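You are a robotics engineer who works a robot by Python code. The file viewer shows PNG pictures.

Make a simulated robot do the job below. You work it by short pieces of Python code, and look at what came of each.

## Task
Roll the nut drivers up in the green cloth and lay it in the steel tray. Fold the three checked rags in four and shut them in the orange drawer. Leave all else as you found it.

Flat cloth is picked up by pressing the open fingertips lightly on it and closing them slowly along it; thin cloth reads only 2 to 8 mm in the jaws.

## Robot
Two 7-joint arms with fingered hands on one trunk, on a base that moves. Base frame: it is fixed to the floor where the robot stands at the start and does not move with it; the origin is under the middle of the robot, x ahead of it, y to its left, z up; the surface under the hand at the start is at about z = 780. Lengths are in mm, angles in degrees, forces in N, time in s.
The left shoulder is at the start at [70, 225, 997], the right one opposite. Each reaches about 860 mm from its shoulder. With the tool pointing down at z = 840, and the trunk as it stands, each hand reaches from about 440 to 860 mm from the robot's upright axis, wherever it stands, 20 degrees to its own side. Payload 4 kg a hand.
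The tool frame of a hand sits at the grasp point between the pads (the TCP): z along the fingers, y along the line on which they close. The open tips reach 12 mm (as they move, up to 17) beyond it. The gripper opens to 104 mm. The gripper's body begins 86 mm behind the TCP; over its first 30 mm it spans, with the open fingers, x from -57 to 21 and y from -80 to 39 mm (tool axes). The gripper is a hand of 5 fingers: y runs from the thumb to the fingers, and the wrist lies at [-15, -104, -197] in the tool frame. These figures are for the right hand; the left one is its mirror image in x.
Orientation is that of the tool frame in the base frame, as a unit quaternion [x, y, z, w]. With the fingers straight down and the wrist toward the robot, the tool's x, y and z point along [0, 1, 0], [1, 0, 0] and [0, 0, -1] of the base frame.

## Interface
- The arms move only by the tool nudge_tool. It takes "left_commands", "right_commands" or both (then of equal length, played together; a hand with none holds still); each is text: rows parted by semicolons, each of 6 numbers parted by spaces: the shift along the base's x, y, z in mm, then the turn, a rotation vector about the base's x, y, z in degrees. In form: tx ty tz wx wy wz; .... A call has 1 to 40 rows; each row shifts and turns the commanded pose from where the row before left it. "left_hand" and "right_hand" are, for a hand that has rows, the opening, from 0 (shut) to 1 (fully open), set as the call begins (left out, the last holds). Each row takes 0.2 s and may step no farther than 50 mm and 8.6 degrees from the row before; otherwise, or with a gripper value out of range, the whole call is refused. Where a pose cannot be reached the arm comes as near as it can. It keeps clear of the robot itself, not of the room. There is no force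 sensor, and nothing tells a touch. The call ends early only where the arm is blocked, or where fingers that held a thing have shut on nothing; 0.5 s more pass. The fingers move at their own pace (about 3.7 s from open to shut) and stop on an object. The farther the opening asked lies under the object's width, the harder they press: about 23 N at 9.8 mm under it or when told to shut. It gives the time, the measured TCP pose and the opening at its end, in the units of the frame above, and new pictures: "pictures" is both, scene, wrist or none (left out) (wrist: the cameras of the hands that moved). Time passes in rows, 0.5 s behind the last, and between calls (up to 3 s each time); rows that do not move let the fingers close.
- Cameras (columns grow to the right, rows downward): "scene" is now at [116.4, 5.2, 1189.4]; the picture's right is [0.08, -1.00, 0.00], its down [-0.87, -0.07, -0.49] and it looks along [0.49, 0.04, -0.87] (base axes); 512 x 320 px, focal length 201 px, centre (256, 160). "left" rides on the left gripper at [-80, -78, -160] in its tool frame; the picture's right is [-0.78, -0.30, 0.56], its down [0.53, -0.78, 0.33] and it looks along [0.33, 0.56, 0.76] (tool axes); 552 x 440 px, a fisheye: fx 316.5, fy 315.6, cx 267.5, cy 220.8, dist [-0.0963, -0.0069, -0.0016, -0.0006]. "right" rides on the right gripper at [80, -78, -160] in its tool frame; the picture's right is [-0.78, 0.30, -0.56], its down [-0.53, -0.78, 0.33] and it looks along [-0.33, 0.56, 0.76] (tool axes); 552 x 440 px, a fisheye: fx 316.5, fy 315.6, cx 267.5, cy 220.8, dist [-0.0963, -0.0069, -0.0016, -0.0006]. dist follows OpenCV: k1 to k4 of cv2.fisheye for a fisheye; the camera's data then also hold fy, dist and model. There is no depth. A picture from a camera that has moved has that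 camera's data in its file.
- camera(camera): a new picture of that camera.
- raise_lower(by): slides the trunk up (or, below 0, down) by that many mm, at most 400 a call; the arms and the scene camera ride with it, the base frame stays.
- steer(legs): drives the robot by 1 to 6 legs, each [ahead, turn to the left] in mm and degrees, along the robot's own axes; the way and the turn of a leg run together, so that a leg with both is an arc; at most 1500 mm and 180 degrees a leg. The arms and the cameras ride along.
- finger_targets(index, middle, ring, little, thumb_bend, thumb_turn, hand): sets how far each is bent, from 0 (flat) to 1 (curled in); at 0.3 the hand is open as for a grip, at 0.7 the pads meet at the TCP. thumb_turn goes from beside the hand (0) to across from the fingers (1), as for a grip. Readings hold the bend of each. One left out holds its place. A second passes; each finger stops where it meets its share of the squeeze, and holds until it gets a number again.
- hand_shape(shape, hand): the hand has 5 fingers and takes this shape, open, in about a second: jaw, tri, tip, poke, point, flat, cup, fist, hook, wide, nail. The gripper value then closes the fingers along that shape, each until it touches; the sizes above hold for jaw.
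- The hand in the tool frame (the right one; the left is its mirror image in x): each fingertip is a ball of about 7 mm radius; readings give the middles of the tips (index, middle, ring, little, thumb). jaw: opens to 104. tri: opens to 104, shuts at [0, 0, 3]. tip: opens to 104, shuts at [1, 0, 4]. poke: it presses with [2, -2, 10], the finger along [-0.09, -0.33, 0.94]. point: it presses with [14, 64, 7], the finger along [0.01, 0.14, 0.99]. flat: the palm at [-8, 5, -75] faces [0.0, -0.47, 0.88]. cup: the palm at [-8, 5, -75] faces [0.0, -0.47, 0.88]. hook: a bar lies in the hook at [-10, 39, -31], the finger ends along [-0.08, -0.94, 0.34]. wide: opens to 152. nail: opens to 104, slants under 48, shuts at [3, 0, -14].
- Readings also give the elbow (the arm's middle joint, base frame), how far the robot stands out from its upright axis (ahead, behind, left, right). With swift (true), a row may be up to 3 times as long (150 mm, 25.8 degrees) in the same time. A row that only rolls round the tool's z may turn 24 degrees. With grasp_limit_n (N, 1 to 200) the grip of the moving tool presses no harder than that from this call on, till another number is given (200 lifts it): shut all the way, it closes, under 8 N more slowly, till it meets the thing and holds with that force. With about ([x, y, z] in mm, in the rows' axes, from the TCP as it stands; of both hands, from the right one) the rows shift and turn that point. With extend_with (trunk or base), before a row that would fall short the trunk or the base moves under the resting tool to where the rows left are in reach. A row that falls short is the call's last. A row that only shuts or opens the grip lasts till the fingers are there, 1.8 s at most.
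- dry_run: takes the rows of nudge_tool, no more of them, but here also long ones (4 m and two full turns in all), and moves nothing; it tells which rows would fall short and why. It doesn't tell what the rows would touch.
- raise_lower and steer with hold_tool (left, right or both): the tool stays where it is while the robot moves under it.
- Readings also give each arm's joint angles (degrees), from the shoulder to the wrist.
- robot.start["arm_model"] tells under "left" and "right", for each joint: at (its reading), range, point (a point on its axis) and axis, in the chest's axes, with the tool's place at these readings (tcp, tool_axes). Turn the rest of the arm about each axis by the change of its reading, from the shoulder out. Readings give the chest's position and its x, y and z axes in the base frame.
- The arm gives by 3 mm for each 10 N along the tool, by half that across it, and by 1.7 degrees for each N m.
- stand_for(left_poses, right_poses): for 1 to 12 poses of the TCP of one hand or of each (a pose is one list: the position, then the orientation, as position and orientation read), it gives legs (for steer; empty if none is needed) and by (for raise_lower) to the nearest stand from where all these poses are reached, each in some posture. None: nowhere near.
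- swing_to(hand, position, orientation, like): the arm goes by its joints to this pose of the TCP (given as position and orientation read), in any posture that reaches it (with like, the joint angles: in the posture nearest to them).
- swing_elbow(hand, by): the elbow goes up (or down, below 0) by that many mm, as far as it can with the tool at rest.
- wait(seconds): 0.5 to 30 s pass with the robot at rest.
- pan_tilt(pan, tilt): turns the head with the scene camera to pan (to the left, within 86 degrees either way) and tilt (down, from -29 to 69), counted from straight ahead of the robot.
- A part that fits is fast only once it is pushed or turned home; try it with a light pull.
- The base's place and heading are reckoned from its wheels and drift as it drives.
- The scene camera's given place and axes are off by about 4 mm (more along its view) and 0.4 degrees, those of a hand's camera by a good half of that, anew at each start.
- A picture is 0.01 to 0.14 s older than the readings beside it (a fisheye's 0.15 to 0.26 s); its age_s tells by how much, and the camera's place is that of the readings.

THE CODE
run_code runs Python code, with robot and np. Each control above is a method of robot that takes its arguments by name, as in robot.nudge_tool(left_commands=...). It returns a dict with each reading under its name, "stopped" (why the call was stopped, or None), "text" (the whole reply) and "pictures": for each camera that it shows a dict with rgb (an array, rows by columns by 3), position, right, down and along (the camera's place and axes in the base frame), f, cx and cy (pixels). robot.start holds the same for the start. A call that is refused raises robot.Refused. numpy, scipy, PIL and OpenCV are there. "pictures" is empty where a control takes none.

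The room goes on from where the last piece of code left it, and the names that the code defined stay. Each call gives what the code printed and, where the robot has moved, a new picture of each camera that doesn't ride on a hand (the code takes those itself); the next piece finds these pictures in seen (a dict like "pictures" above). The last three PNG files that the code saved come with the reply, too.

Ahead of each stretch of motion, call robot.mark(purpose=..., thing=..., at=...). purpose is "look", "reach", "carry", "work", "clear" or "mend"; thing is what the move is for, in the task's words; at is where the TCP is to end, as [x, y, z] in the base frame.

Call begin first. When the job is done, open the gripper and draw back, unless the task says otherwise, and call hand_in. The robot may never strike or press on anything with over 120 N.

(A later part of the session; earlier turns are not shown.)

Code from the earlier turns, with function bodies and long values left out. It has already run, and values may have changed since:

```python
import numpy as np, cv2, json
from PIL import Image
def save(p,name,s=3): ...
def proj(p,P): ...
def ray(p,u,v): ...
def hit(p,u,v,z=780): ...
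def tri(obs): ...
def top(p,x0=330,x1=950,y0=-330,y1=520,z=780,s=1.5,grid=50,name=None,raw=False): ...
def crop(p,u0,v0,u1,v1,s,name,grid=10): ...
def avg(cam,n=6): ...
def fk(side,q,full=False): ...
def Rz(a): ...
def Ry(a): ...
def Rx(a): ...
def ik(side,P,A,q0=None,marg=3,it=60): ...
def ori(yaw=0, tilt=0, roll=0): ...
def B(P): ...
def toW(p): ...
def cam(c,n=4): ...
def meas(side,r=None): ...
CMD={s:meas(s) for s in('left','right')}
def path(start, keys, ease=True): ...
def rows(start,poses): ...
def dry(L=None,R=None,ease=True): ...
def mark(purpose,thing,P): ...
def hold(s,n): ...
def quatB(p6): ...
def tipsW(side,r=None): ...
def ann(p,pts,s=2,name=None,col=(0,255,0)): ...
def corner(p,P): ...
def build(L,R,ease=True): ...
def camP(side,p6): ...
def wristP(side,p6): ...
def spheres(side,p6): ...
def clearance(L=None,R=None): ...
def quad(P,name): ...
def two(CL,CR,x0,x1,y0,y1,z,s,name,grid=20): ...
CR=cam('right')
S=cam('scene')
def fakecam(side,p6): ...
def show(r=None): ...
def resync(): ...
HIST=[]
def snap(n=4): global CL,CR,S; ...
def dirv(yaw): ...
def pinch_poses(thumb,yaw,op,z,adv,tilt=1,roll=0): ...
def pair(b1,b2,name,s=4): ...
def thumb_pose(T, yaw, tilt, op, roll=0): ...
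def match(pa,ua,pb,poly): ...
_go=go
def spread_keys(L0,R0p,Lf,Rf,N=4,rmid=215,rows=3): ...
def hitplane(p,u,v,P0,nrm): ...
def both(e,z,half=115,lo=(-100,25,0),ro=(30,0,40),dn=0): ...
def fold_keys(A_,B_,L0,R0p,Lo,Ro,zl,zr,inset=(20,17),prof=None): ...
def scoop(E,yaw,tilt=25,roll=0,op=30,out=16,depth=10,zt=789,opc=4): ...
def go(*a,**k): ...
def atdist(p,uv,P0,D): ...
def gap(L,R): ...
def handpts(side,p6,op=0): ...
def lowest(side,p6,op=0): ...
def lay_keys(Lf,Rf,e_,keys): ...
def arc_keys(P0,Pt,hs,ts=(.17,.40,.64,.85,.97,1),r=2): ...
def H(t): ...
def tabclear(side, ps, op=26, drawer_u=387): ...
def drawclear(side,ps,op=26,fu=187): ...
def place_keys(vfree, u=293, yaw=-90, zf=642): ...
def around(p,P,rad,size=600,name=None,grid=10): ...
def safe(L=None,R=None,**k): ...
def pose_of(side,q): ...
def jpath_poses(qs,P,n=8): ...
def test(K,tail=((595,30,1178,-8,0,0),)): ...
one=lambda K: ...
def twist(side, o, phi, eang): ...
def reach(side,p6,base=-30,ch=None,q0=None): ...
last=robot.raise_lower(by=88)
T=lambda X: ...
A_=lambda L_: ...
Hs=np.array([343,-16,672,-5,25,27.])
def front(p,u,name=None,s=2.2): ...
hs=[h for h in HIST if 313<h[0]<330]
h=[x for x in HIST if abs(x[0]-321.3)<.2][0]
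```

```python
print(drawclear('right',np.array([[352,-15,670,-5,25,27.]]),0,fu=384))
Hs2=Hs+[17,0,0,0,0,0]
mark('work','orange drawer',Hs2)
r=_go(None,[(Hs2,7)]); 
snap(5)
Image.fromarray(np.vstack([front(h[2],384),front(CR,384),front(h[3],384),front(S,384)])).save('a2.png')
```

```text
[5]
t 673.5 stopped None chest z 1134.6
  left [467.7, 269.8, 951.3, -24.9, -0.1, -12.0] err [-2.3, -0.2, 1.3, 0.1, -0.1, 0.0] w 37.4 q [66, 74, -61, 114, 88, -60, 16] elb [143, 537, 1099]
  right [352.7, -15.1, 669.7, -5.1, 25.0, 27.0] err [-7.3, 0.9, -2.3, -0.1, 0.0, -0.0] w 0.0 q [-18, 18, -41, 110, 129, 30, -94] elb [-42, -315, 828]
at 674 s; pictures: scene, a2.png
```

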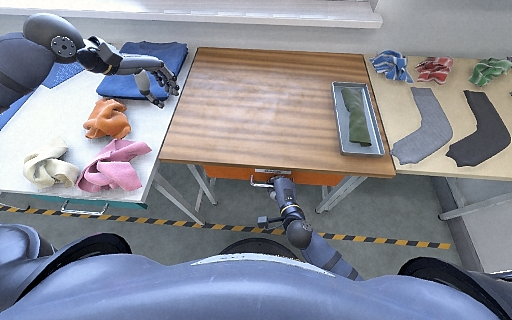

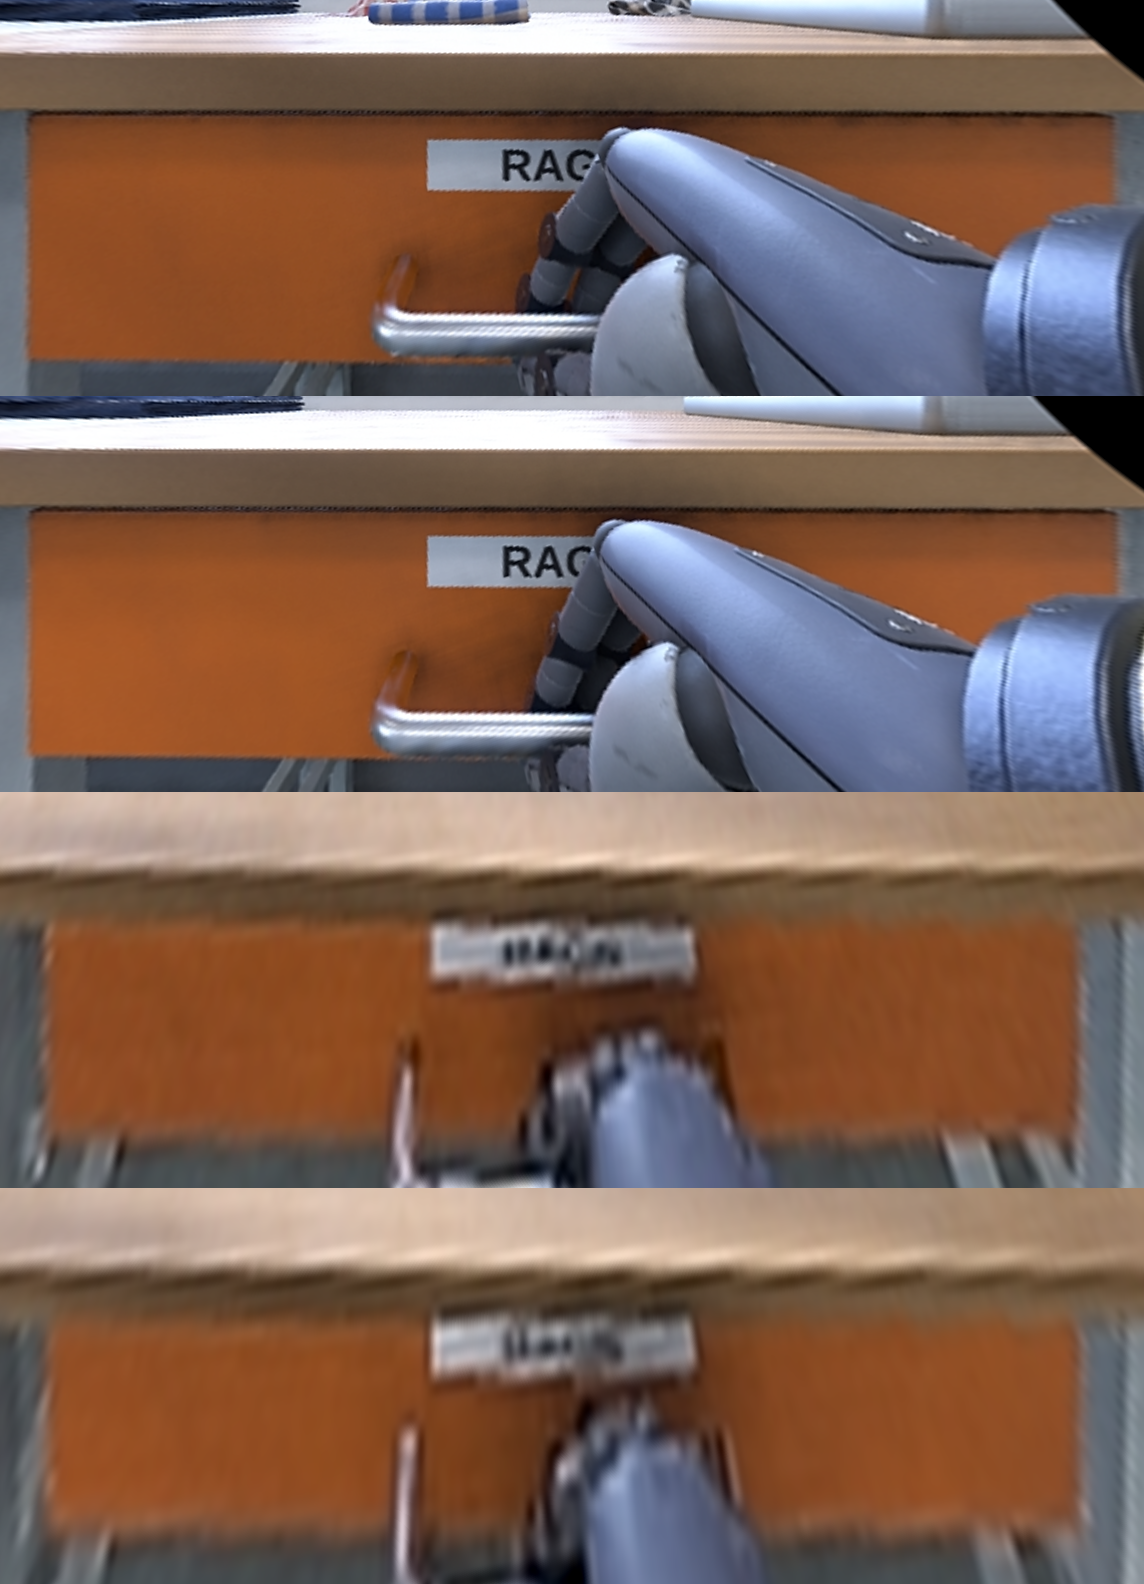

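```python
import inspect
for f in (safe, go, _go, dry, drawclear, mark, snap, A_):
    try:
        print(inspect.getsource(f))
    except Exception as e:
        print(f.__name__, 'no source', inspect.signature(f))
print(CMD)
```

```text
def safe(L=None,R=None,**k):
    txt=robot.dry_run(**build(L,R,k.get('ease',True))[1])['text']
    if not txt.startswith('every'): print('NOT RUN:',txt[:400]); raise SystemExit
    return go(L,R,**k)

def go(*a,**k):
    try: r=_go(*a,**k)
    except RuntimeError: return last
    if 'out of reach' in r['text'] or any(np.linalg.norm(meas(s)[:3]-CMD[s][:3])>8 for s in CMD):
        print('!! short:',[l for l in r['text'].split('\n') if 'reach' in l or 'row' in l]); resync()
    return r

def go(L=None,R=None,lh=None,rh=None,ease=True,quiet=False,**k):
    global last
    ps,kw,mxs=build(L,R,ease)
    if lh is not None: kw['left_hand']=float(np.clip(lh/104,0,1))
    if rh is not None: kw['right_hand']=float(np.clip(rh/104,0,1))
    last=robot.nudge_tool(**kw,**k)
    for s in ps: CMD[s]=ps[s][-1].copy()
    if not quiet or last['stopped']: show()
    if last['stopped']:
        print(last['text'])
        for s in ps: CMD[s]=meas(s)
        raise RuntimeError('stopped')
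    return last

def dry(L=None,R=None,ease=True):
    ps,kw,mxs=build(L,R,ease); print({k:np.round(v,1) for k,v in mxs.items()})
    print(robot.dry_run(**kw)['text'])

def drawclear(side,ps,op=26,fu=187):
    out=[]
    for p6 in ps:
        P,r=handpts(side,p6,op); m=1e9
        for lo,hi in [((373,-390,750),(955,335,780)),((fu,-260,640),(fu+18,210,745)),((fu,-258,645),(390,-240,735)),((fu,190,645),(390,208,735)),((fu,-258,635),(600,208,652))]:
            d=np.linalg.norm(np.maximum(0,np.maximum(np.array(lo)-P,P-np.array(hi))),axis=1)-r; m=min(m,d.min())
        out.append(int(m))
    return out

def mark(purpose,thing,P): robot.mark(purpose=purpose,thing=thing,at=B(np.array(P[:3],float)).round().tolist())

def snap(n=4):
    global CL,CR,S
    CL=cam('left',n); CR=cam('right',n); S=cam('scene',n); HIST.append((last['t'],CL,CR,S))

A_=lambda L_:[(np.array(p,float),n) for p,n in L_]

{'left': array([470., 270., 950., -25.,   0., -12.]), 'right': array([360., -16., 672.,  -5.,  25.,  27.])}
at 674 s; pictures: none, as the robot has not moved
```

```python
print(meas('right'), last['t'])
print(last['text'][:1500])
path=[((344,-16,672,-5,25,27),3),((339,-12,698,-5,25,27),3),((326,-5,716,-4,22,27),2),((305,22,752,12,4,22),4),((322,15,812,20,-10,24),4),((390,-50,860,20,-8,28),4)]
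dry(R=A_(path))
print(drawclear('right',[np.array(p,float) for p,n in path],28,fu=384))
snap()
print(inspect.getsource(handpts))
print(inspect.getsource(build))
```

```text
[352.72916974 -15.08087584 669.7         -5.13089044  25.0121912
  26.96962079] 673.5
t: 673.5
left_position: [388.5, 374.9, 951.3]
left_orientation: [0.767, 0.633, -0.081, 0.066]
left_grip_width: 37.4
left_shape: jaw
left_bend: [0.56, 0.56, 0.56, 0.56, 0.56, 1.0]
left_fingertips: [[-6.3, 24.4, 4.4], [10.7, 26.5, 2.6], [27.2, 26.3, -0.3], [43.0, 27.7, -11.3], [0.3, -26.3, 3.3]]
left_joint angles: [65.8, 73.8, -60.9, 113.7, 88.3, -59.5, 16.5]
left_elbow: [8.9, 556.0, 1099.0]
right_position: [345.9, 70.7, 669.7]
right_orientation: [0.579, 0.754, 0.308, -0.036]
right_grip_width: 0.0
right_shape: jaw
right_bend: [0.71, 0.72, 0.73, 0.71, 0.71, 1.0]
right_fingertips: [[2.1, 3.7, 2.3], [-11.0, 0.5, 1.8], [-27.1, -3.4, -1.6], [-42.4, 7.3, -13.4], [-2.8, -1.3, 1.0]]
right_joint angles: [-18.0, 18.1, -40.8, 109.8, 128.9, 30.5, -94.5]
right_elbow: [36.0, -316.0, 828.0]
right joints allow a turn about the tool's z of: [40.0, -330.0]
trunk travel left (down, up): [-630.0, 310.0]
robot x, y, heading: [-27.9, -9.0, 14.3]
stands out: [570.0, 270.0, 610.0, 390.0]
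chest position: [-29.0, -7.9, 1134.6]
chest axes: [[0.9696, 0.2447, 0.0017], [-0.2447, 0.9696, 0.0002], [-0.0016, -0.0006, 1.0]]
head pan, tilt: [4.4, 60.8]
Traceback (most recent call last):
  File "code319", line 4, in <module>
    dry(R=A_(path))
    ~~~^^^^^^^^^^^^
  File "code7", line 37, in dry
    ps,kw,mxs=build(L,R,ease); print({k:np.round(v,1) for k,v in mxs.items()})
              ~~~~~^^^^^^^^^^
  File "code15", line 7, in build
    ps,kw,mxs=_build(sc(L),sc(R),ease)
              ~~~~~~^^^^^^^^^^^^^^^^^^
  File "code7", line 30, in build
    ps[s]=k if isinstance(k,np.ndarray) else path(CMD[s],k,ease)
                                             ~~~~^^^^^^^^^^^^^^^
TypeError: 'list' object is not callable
at 674 s; pictures: none, as the robot has not moved
```

```python
OUTP=path
import linecache
src=''.join(linecache.getlines('code7'))
i=src.index('def path('); j=src.index('def rows(')
exec(src[i:j])
dry(R=A_(OUTP))
print(drawclear('right',[np.array(p,float) for p,n in OUTP],28,fu=384))
snap()
```

```text
{'right': array([33.1,  7.3])}
right hand would fall short: row 11, 12, 13, 14, 15, 16, 17, 18, 19, 20 (row 11: joint 5 at its end (1 is at the shoulder); short by 4.0 mm and 2.0 degrees; another posture of the arm reaches the last pose; with extend_with the robot looks for a place from which the rows are in reach)
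right fingertips at the last pose, as now bent (base frame): [[392.0, 51.0, 859.0], [396.0, 39.0, 854.0], [400.0, 23.0, 850.0], [420.0, 14.0, 852.0], [390.0, 43.0, 859.0]]
[5, 3, 10, 11, 19, 57]
at 674 s; pictures: scene
```

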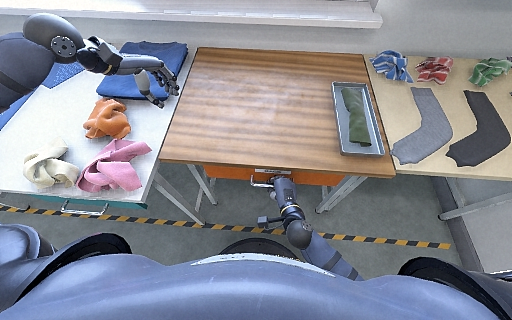

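```python
c1=[((344,-16,672,-5,25,27),3),((339,-12,698,-5,25,27),3),((324,-12,716,-5,24,27),2),((285,-40,765,-12,22,25),4)]
c2=[((344,-16,672,-5,25,27),3),((339,-12,698,-5,25,27),3),((324,-14,716,-7,24,27),2),((290,-70,780,-18,20,22),4)]
c3=[((344,-16,672,-5,25,27),3),((339,-12,698,-5,25,27),3),((324,-12,716,-5,24,27),2),((295,-30,760,-8,22,27),3)]
for c in (c1,c2,c3):
    dry(R=A_(c))
    ps,_,_=build(None,A_(c))
    print(drawclear('right',ps['right'],28,fu=384))
Image.fromarray(CR['rgb']).save('cr.png')
```

```text
{'right': array([21.2,  2.8])}
every row is in reach
right fingertips at the last pose, as now bent (base frame): [[291.0, 34.0, 766.0], [290.0, 22.0, 761.0], [288.0, 6.0, 755.0], [297.0, -13.0, 763.0], [286.0, 28.0, 764.0]]
[-5, 1, 5, 7, 7, 3, 6, 14, 25, 38, 52, 60]
{'right': array([28.6,  4.5])}
every row is in reach
right fingertips at the last pose, as now bent (base frame): [[303.0, 5.0, 781.0], [301.0, -7.0, 776.0], [296.0, -23.0, 771.0], [303.0, -42.0, 780.0], [297.0, 0.0, 779.0]]
[-5, 1, 5, 7, 7, 3, 7, 15, 26, 38, 49, 54]
{'right': array([22.7,  1.6])}
every row is in reach
right fingertips at the last pose, as now bent (base frame): [[298.0, 46.0, 761.0], [298.0, 34.0, 755.0], [297.0, 18.0, 749.0], [308.0, 0.0, 757.0], [293.0, 40.0, 758.0]]
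[-5, 1, 5, 7, 7, 3, 6, 14, 25, 37, 46]
at 674 s; pictures: scene, cr.png
```

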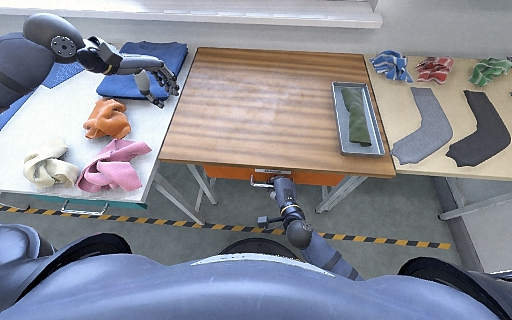

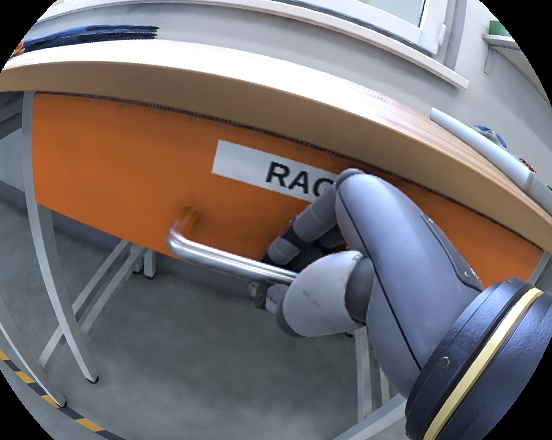

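```python
mark('clear','orange drawer',(285,-40,765))
safe(R=A_([((349,-16,672,-5,25,27),3),((344.5,-16,672,-5,25,27),3)]),rh=28)
print(meas('right'), last['right_grip_width'], last['right_fingertips'])
snap()
Image.fromarray(CR['rgb']).save('cr.png')
```

```text
t 675.2 stopped None chest z 1134.4
  left [468.2, 270.2, 950.7, -25.0, -0.1, -12.1] err [-1.8, 0.2, 0.7, 0.0, -0.1, -0.1] w 37.4 q [66, 74, -61, 114, 88, -60, 16] elb [143, 537, 1099]
  right [339.1, -14.4, 671.2, -5.4, 25.2, 27.1] err [-5.4, 1.6, -0.8, -0.4, 0.2, 0.1] w 30.7 q [-21, 17, -40, 111, 126, 30, -94] elb [-58, -312, 832]
[339.09821008 -14.36189133 671.2         -5.37805337  25.21064261
  27.08963326] 30.7 [[6.3, 20.2, 4.0], [-10.8, 24.2, 3.7], [-27.9, 21.1, -0.4], [-42.8, 24.7, -12.0], [-0.1, -21.7, 2.9]]
at 675 s; pictures: scene, cr.png
```

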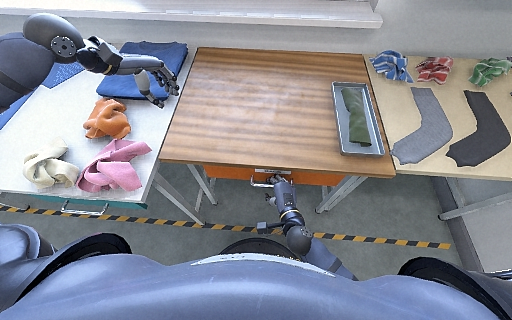

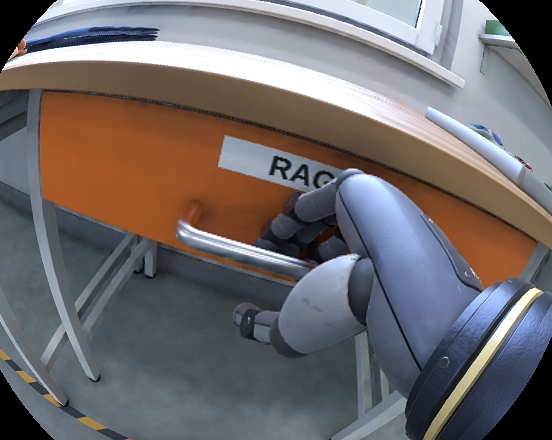

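```python
c=[((339,-15,682,-5,25,27),2),((335,-13,699,-5,25,27),2),((322,-12,717,-5,24,27),2),((285,-40,765,-12,22,25),4)]
safe(R=A_(c))
snap()
Image.fromarray(CR['rgb']).save('cr.png')
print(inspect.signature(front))
```

```text
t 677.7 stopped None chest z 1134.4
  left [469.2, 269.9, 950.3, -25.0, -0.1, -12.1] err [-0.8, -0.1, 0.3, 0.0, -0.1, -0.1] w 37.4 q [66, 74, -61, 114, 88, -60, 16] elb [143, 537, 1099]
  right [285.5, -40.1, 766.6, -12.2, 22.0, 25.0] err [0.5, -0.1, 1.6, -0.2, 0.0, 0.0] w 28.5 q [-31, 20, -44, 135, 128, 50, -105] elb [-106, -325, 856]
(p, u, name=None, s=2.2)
at 678 s; pictures: scene, cr.png
```

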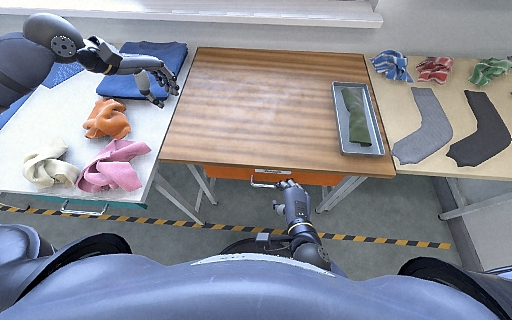

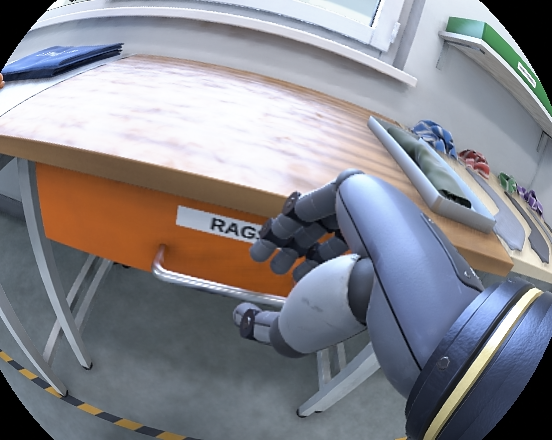

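```python
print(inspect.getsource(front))
h=[x for x in HIST if abs(x[0]-321.3)<0.3][0]
def big(p,box,s=4):
    return Image.fromarray(p['rgb']).crop(box).resize(((box[2]-box[0])*s,(box[3]-box[1])*s),Image.LANCZOS)
print(h[3]['position'],S['position'])
a=front(h[3],384); b=front(S,384); c_=front(h[2],384); d_=front(CR,384)
print(type(a))
```

```text
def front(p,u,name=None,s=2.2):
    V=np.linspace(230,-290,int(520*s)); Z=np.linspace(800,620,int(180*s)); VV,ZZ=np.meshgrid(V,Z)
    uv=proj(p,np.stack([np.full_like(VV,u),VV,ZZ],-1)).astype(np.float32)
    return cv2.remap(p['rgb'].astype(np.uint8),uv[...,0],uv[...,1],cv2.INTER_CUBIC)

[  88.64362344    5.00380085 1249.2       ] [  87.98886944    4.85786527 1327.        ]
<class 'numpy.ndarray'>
at 678 s; pictures: none, as the robot has not moved
```

```python
im=np.vstack([a,b,c_,d_])
Image.fromarray(im).save('fr.png')
s0=robot.start['pictures']['scene']['rgb']
im2=np.vstack([np.array(Image.fromarray(s0.astype(np.uint8)).resize((1280,800),Image.LANCZOS)),np.array(Image.fromarray(S['rgb'].astype(np.uint8)).resize((1280,800),Image.LANCZOS))])
Image.fromarray(im2).save('cmp.png')
```

```text
at 678 s; pictures: fr.png, cmp.png
```

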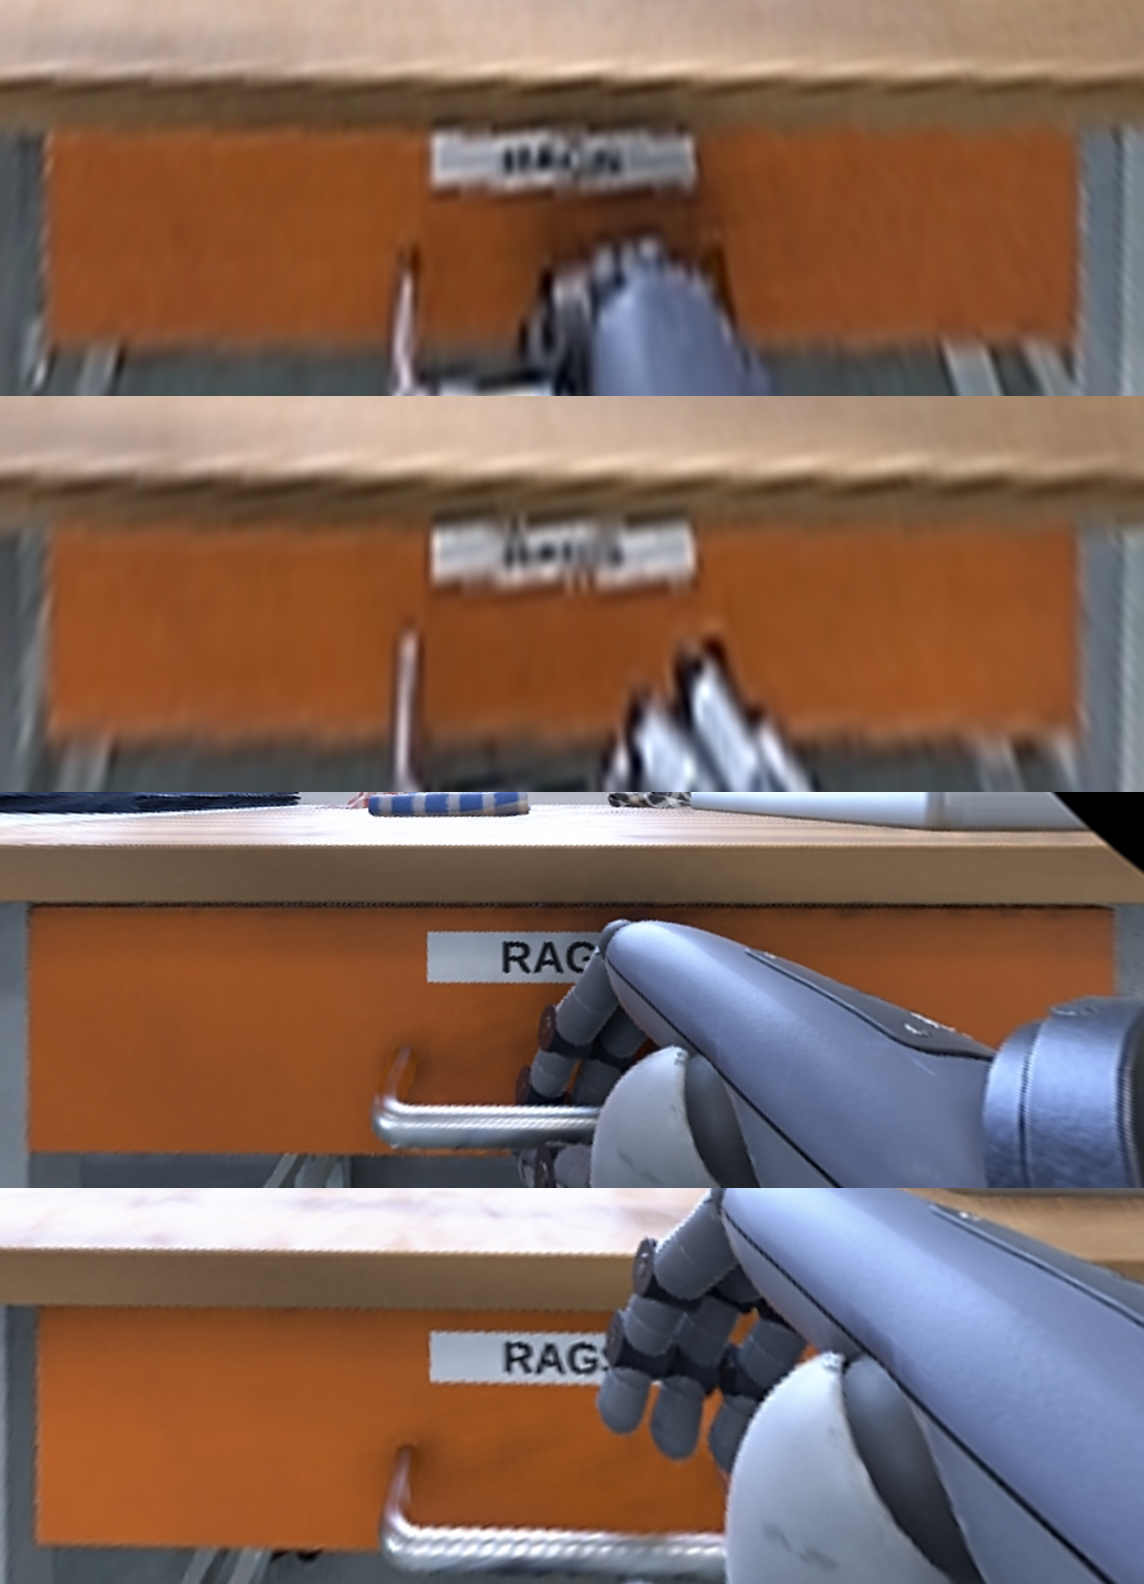

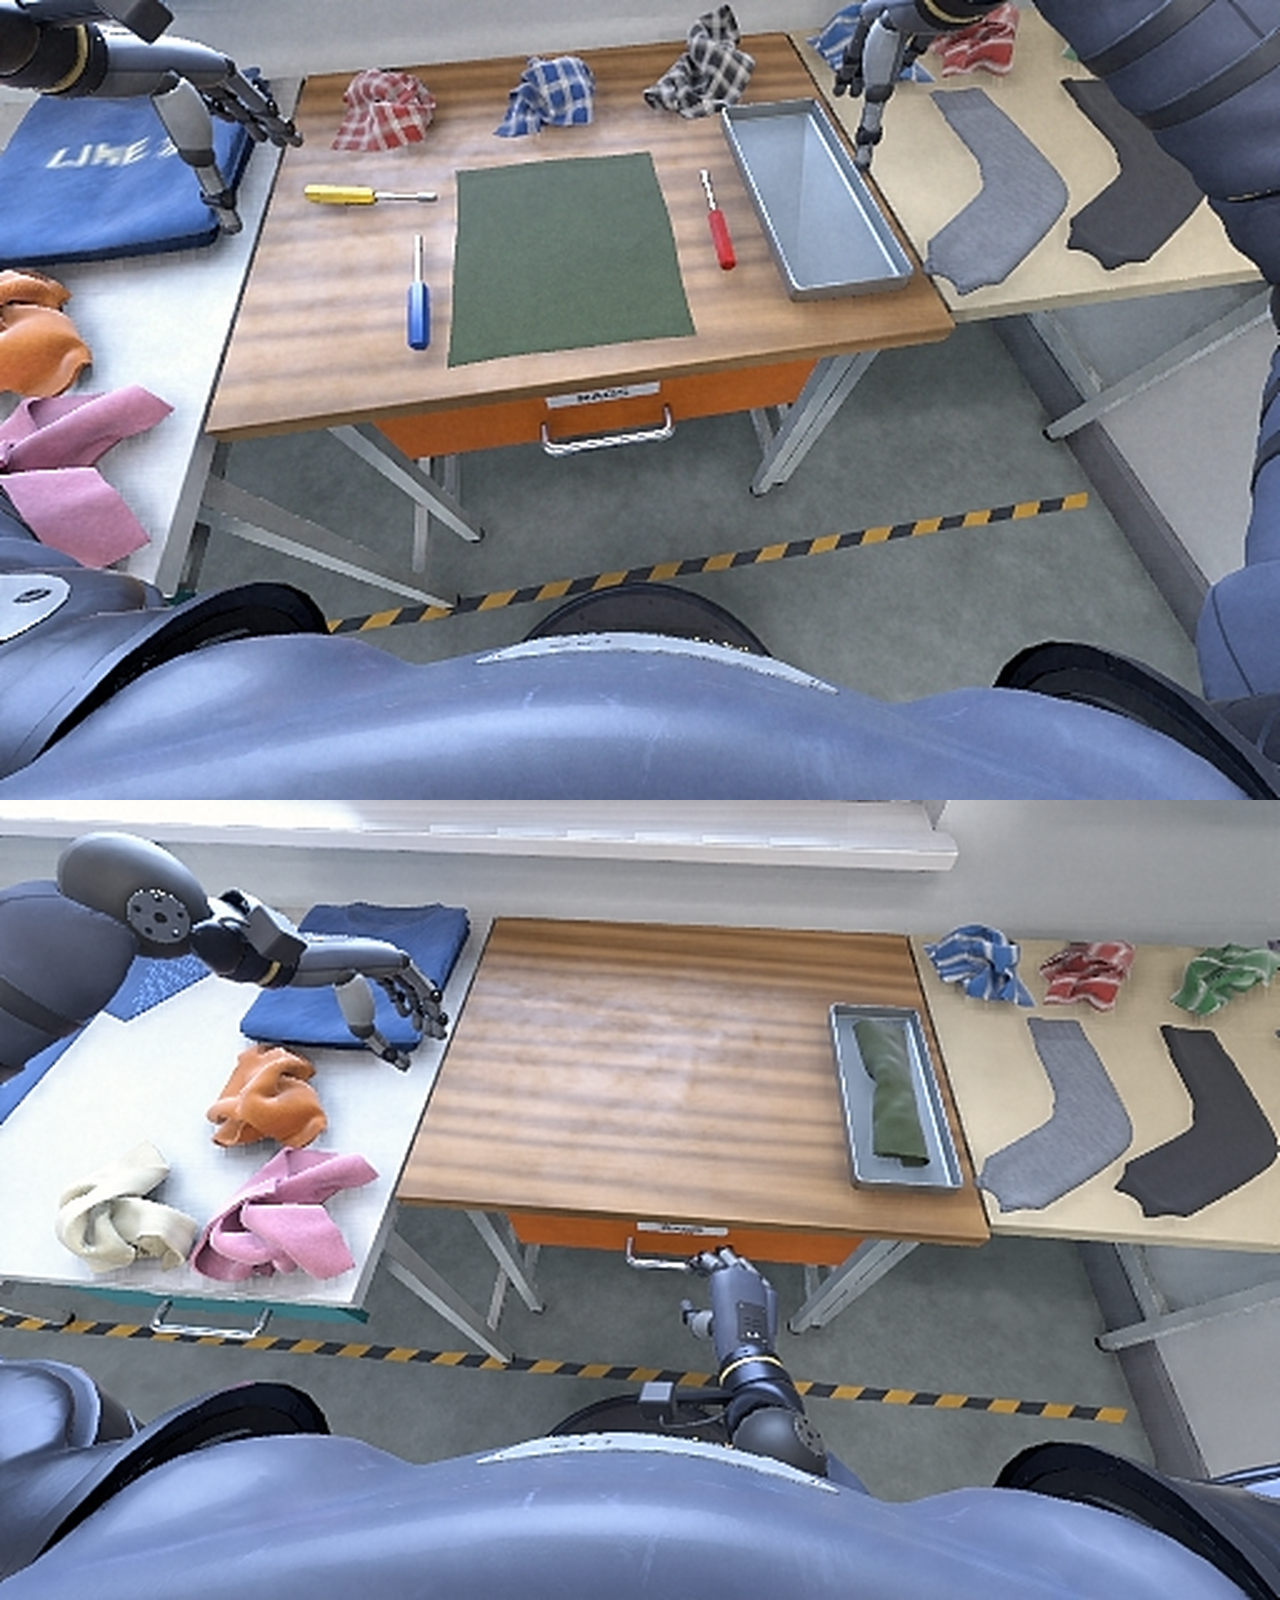

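```python
for tgt in [(275,-120,860,-25,18,20),(280,-140,880,-28,15,15),(270,-150,860,-30,20,20)]:
    c=[(tgt,6)]
    dry(R=A_(c)); ps,_,_=build(None,A_(c)); print(drawclear('right',ps['right'],70,fu=384))
```

```text
{'right': array([26.7,  3.4])}
right hand would fall short: row 2, 3, 4, 5, 6 (row 2: the arm would meet the robot's body; short by 10.0 mm and 1.0 degrees; the last pose is in reach with the trunk moved by 100.0 mm; with extend_with the robot looks for a place from which the rows are in reach)
right fingertips at the last pose, as now bent (base frame): [[318.0, -47.0, 866.0], [316.0, -63.0, 860.0], [313.0, -80.0, 859.0], [311.0, -98.0, 865.0], [277.0, -45.0, 852.0]]
[43, 50, 62, 78, 91, 99]
{'right': array([32.6,  4.8])}
right hand would fall short: row 2, 3, 4, 5, 6 (row 2: the arm would meet the robot's body; short by 20.0 mm and 3.0 degrees; the last pose is in reach with the trunk moved by 150.0 mm; with extend_with the robot looks for a place from which the rows are in reach)
right fingertips at the last pose, as now bent (base frame): [[328.0, -67.0, 884.0], [325.0, -83.0, 880.0], [321.0, -100.0, 880.0], [317.0, -117.0, 888.0], [286.0, -62.0, 873.0]]
[43, 51, 67, 86, 103, 113]
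{'right': array([31.3,  4.4])}
right hand would fall short: row 2, 3, 4, 5, 6 (row 2: the arm would meet the robot's body; short by 9.0 mm and 1.0 degrees; the last pose is in reach with the trunk moved by 100.0 mm; with extend_with the robot looks for a place from which the rows are in reach)
right fingertips at the last pose, as now bent (base frame): [[320.0, -79.0, 867.0], [317.0, -95.0, 861.0], [313.0, -112.0, 859.0], [309.0, -129.0, 866.0], [280.0, -74.0, 851.0]]
[44, 52, 66, 82, 97, 105]
at 678 s; pictures: scene
```

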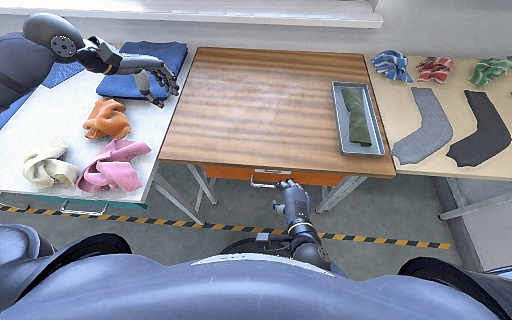

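```python
for tgt in [(295,-110,860,-5,25,25),(300,-120,870,0,28,25),(300,-90,870,-8,30,25),(290,-140,860,0,30,27),(310,-120,880,-5,30,25)]:
    c=[(tgt,6)]
    print(tgt); dry(R=A_(c)); ps,_,_=build(None,A_(c)); print(drawclear('right',ps['right'],80,fu=384))
```

```text
(295, -110, 860, -5, 25, 25)
{'right': array([25.3,  1.6])}
right hand would fall short: row 3, 4, 5, 6 (row 3: the arm would meet the robot's body; short by 24.0 mm and 2.0 degrees; the last pose is in reach with the trunk moved by 100.0 mm; with extend_with the robot looks for a place from which the rows are in reach)
right fingertips at the last pose, as now bent (base frame): [[331.0, -25.0, 869.0], [337.0, -40.0, 862.0], [341.0, -57.0, 859.0], [344.0, -75.0, 865.0], [294.0, -37.0, 849.0]]
[36, 39, 51, 66, 80, 88]
(300, -120, 870, 0, 28, 25)
{'right': array([28.4,  2.9])}
right hand would fall short: row 3, 4, 5, 6 (row 3: the arm would meet the robot's body; short by 28.0 mm and 3.0 degrees; the last pose is in reach with the trunk moved by 100.0 mm; with extend_with the robot looks for a place from which the rows are in reach)
right fingertips at the last pose, as now bent (base frame): [[337.0, -32.0, 880.0], [344.0, -46.0, 874.0], [350.0, -63.0, 871.0], [355.0, -81.0, 876.0], [302.0, -47.0, 858.0]]
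[35, 40, 53, 72, 88, 98]
(300, -90, 870, -8, 30, 25)
{'right': array([25.1,  1.9])}
right hand would fall short: row 3, 4, 5, 6 (row 3: the arm would meet the robot's body; short by 23.0 mm and 2.0 degrees; the last pose is in reach with the trunk moved by 100.0 mm; with extend_with the robot looks for a place from which the rows are in reach)
right fingertips at the last pose, as now bent (base frame): [[331.0, -6.0, 881.0], [336.0, -21.0, 874.0], [340.0, -37.0, 871.0], [342.0, -56.0, 877.0], [295.0, -15.0, 858.0]]
[36, 41, 56, 74, 91, 101]
(290, -140, 860, 0, 30, 27)
{'right': array([29.5,  3.3])}
right hand would fall short: row 3, 4, 5, 6 (row 3: joint 4 at its end (1 is at the shoulder); short by 12.0 mm and 1.0 degrees; the last pose is in reach with the trunk moved by 50.0 mm; with extend_with the robot looks for a place from which the rows are in reach)
right fingertips at the last pose, as now bent (base frame): [[332.0, -54.0, 871.0], [339.0, -68.0, 864.0], [345.0, -84.0, 861.0], [350.0, -102.0, 865.0], [298.0, -69.0, 848.0]]
[36, 41, 53, 69, 84, 92]
(310, -120, 880, -5, 30, 25)
{'right': array([30.4,  2.3])}
right hand would fall short: row 2, 3, 4, 5, 6 (row 2: the arm would meet the robot's body; short by 3.0 mm and 0.0 degrees; the last pose is in reach with the trunk moved by 100.0 mm; with extend_with the robot looks for a place from which the rows are in reach)
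right fingertips at the last pose, as now bent (base frame): [[347.0, -31.0, 891.0], [353.0, -46.0, 885.0], [358.0, -63.0, 881.0], [361.0, -81.0, 887.0], [312.0, -43.0, 868.0]]
[35, 40, 57, 78, 97, 108]
at 678 s; pictures: scene
```

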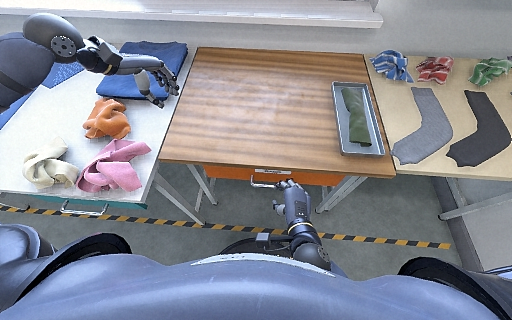

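```python
mark('clear','orange drawer',(285,-40,895))
last=robot.raise_lower(by=130); resync(); show()
last=robot.nudge_tool(left_commands='0 0 0 0 0 0',right_commands='0 0 0 0 0 0',left_hand=1,right_hand=1); show()
snap()
Image.fromarray(S['rgb'].astype(np.uint8)).resize((1280,800),Image.LANCZOS).save('fin.png')
Image.fromarray(CR['rgb']).save('cr.png')
Image.fromarray(np.vstack([front(h[3],384),front(S,384),front(CR,384)])).save('fr.png')
```

```text
t 679.8 stopped None chest z 1265.0
  left [470.0, 270.7, 1079.8, -25.0, -0.1, -12.1] err [0.0, 0.0, 0.0, 0.0, 0.0, 0.0] w 37.4 q [68, 74, -63, 114, 89, -59, 16] elb [143, 537, 1232]
  right [286.0, -40.6, 895.3, -12.2, 22.0, 25.0] err [0.0, 0.0, 0.0, 0.0, 0.0, 0.0] w 28.5 q [-31, 20, -44, 134, 128, 50, -105] elb [-107, -325, 987]
t 681.3 stopped None chest z 1265.0
  left [469.7, 270.6, 1080.4, -25.0, -0.1, -12.1] err [-0.2, -0.1, 0.6, 0.0, 0.0, 0.0] w 98.4 q [68, 74, -63, 114, 89, -59, 16] elb [143, 537, 1233]
  right [285.8, -40.5, 895.8, -12.4, 22.0, 25.1] err [-0.2, 0.0, 0.5, -0.2, -0.0, 0.0] w 96.6 q [-31, 20, -44, 134, 128, 50, -105] elb [-107, -325, 987]
at 687 s; pictures: scene, fin.png, cr.png, fr.png
```

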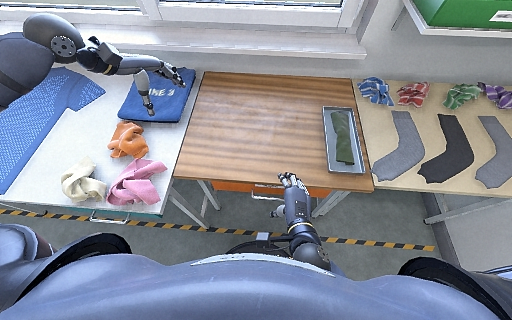

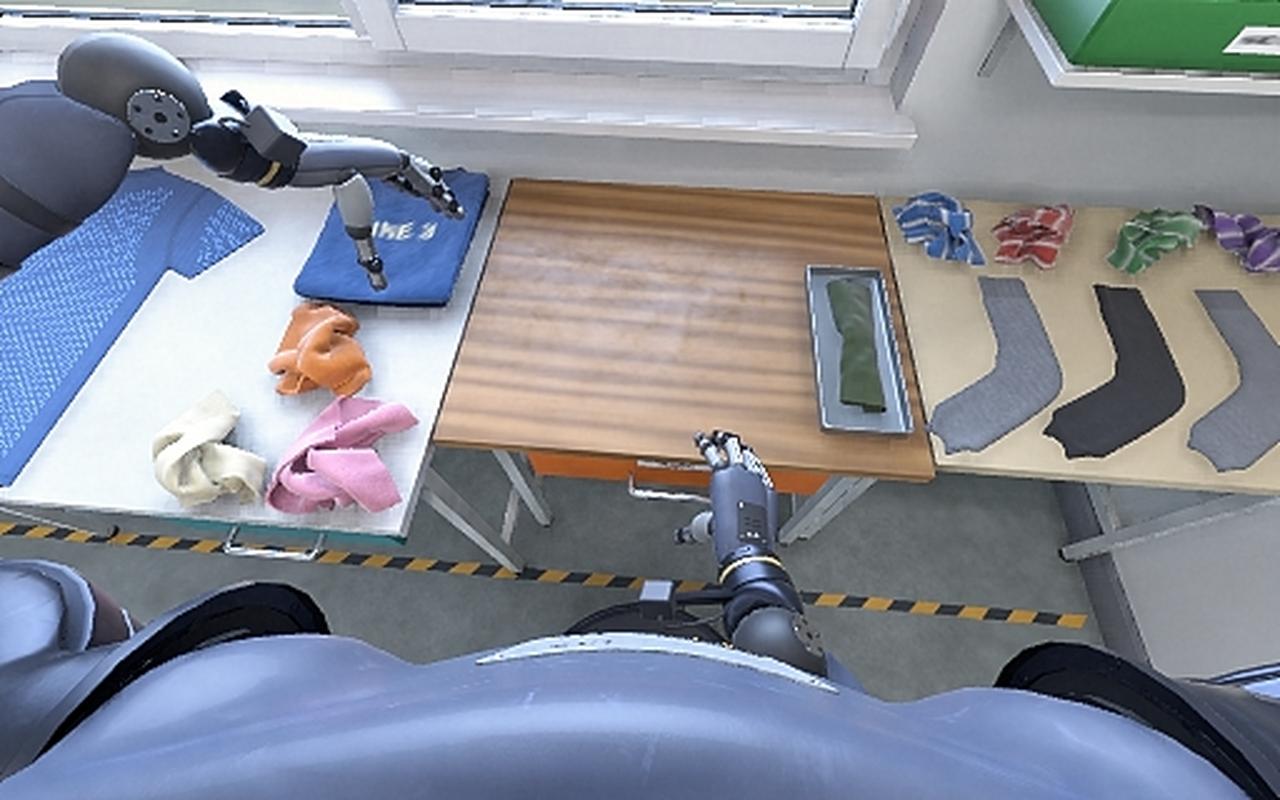

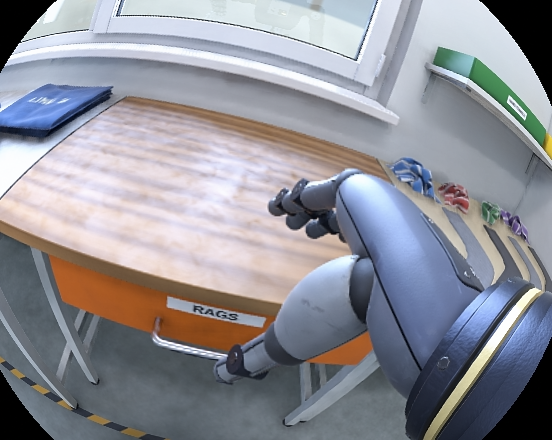

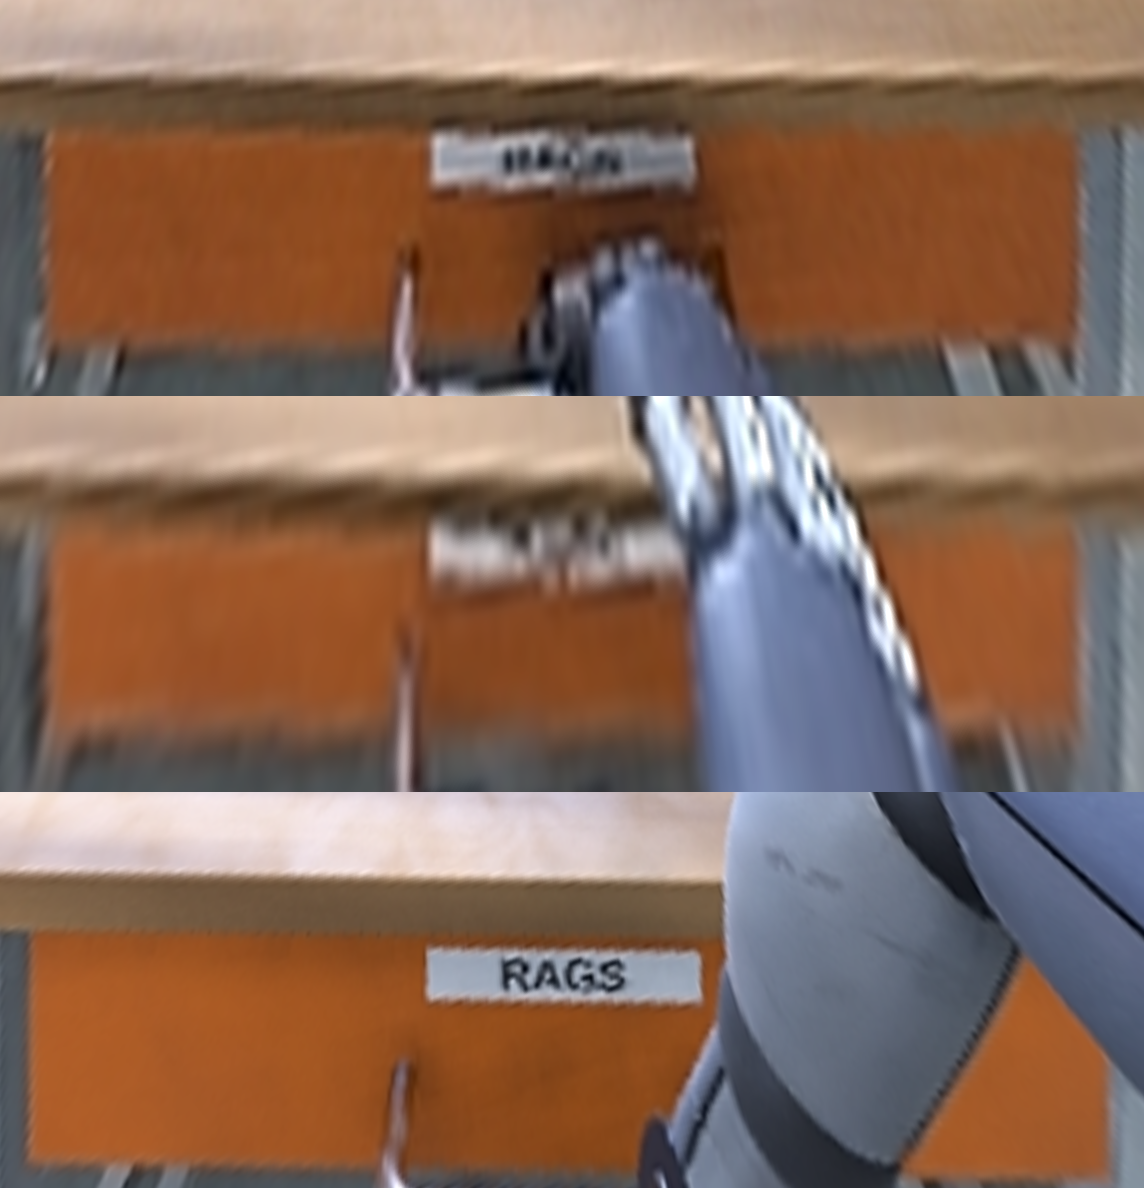

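Request:
hand_in()

```text
Handed in.
```

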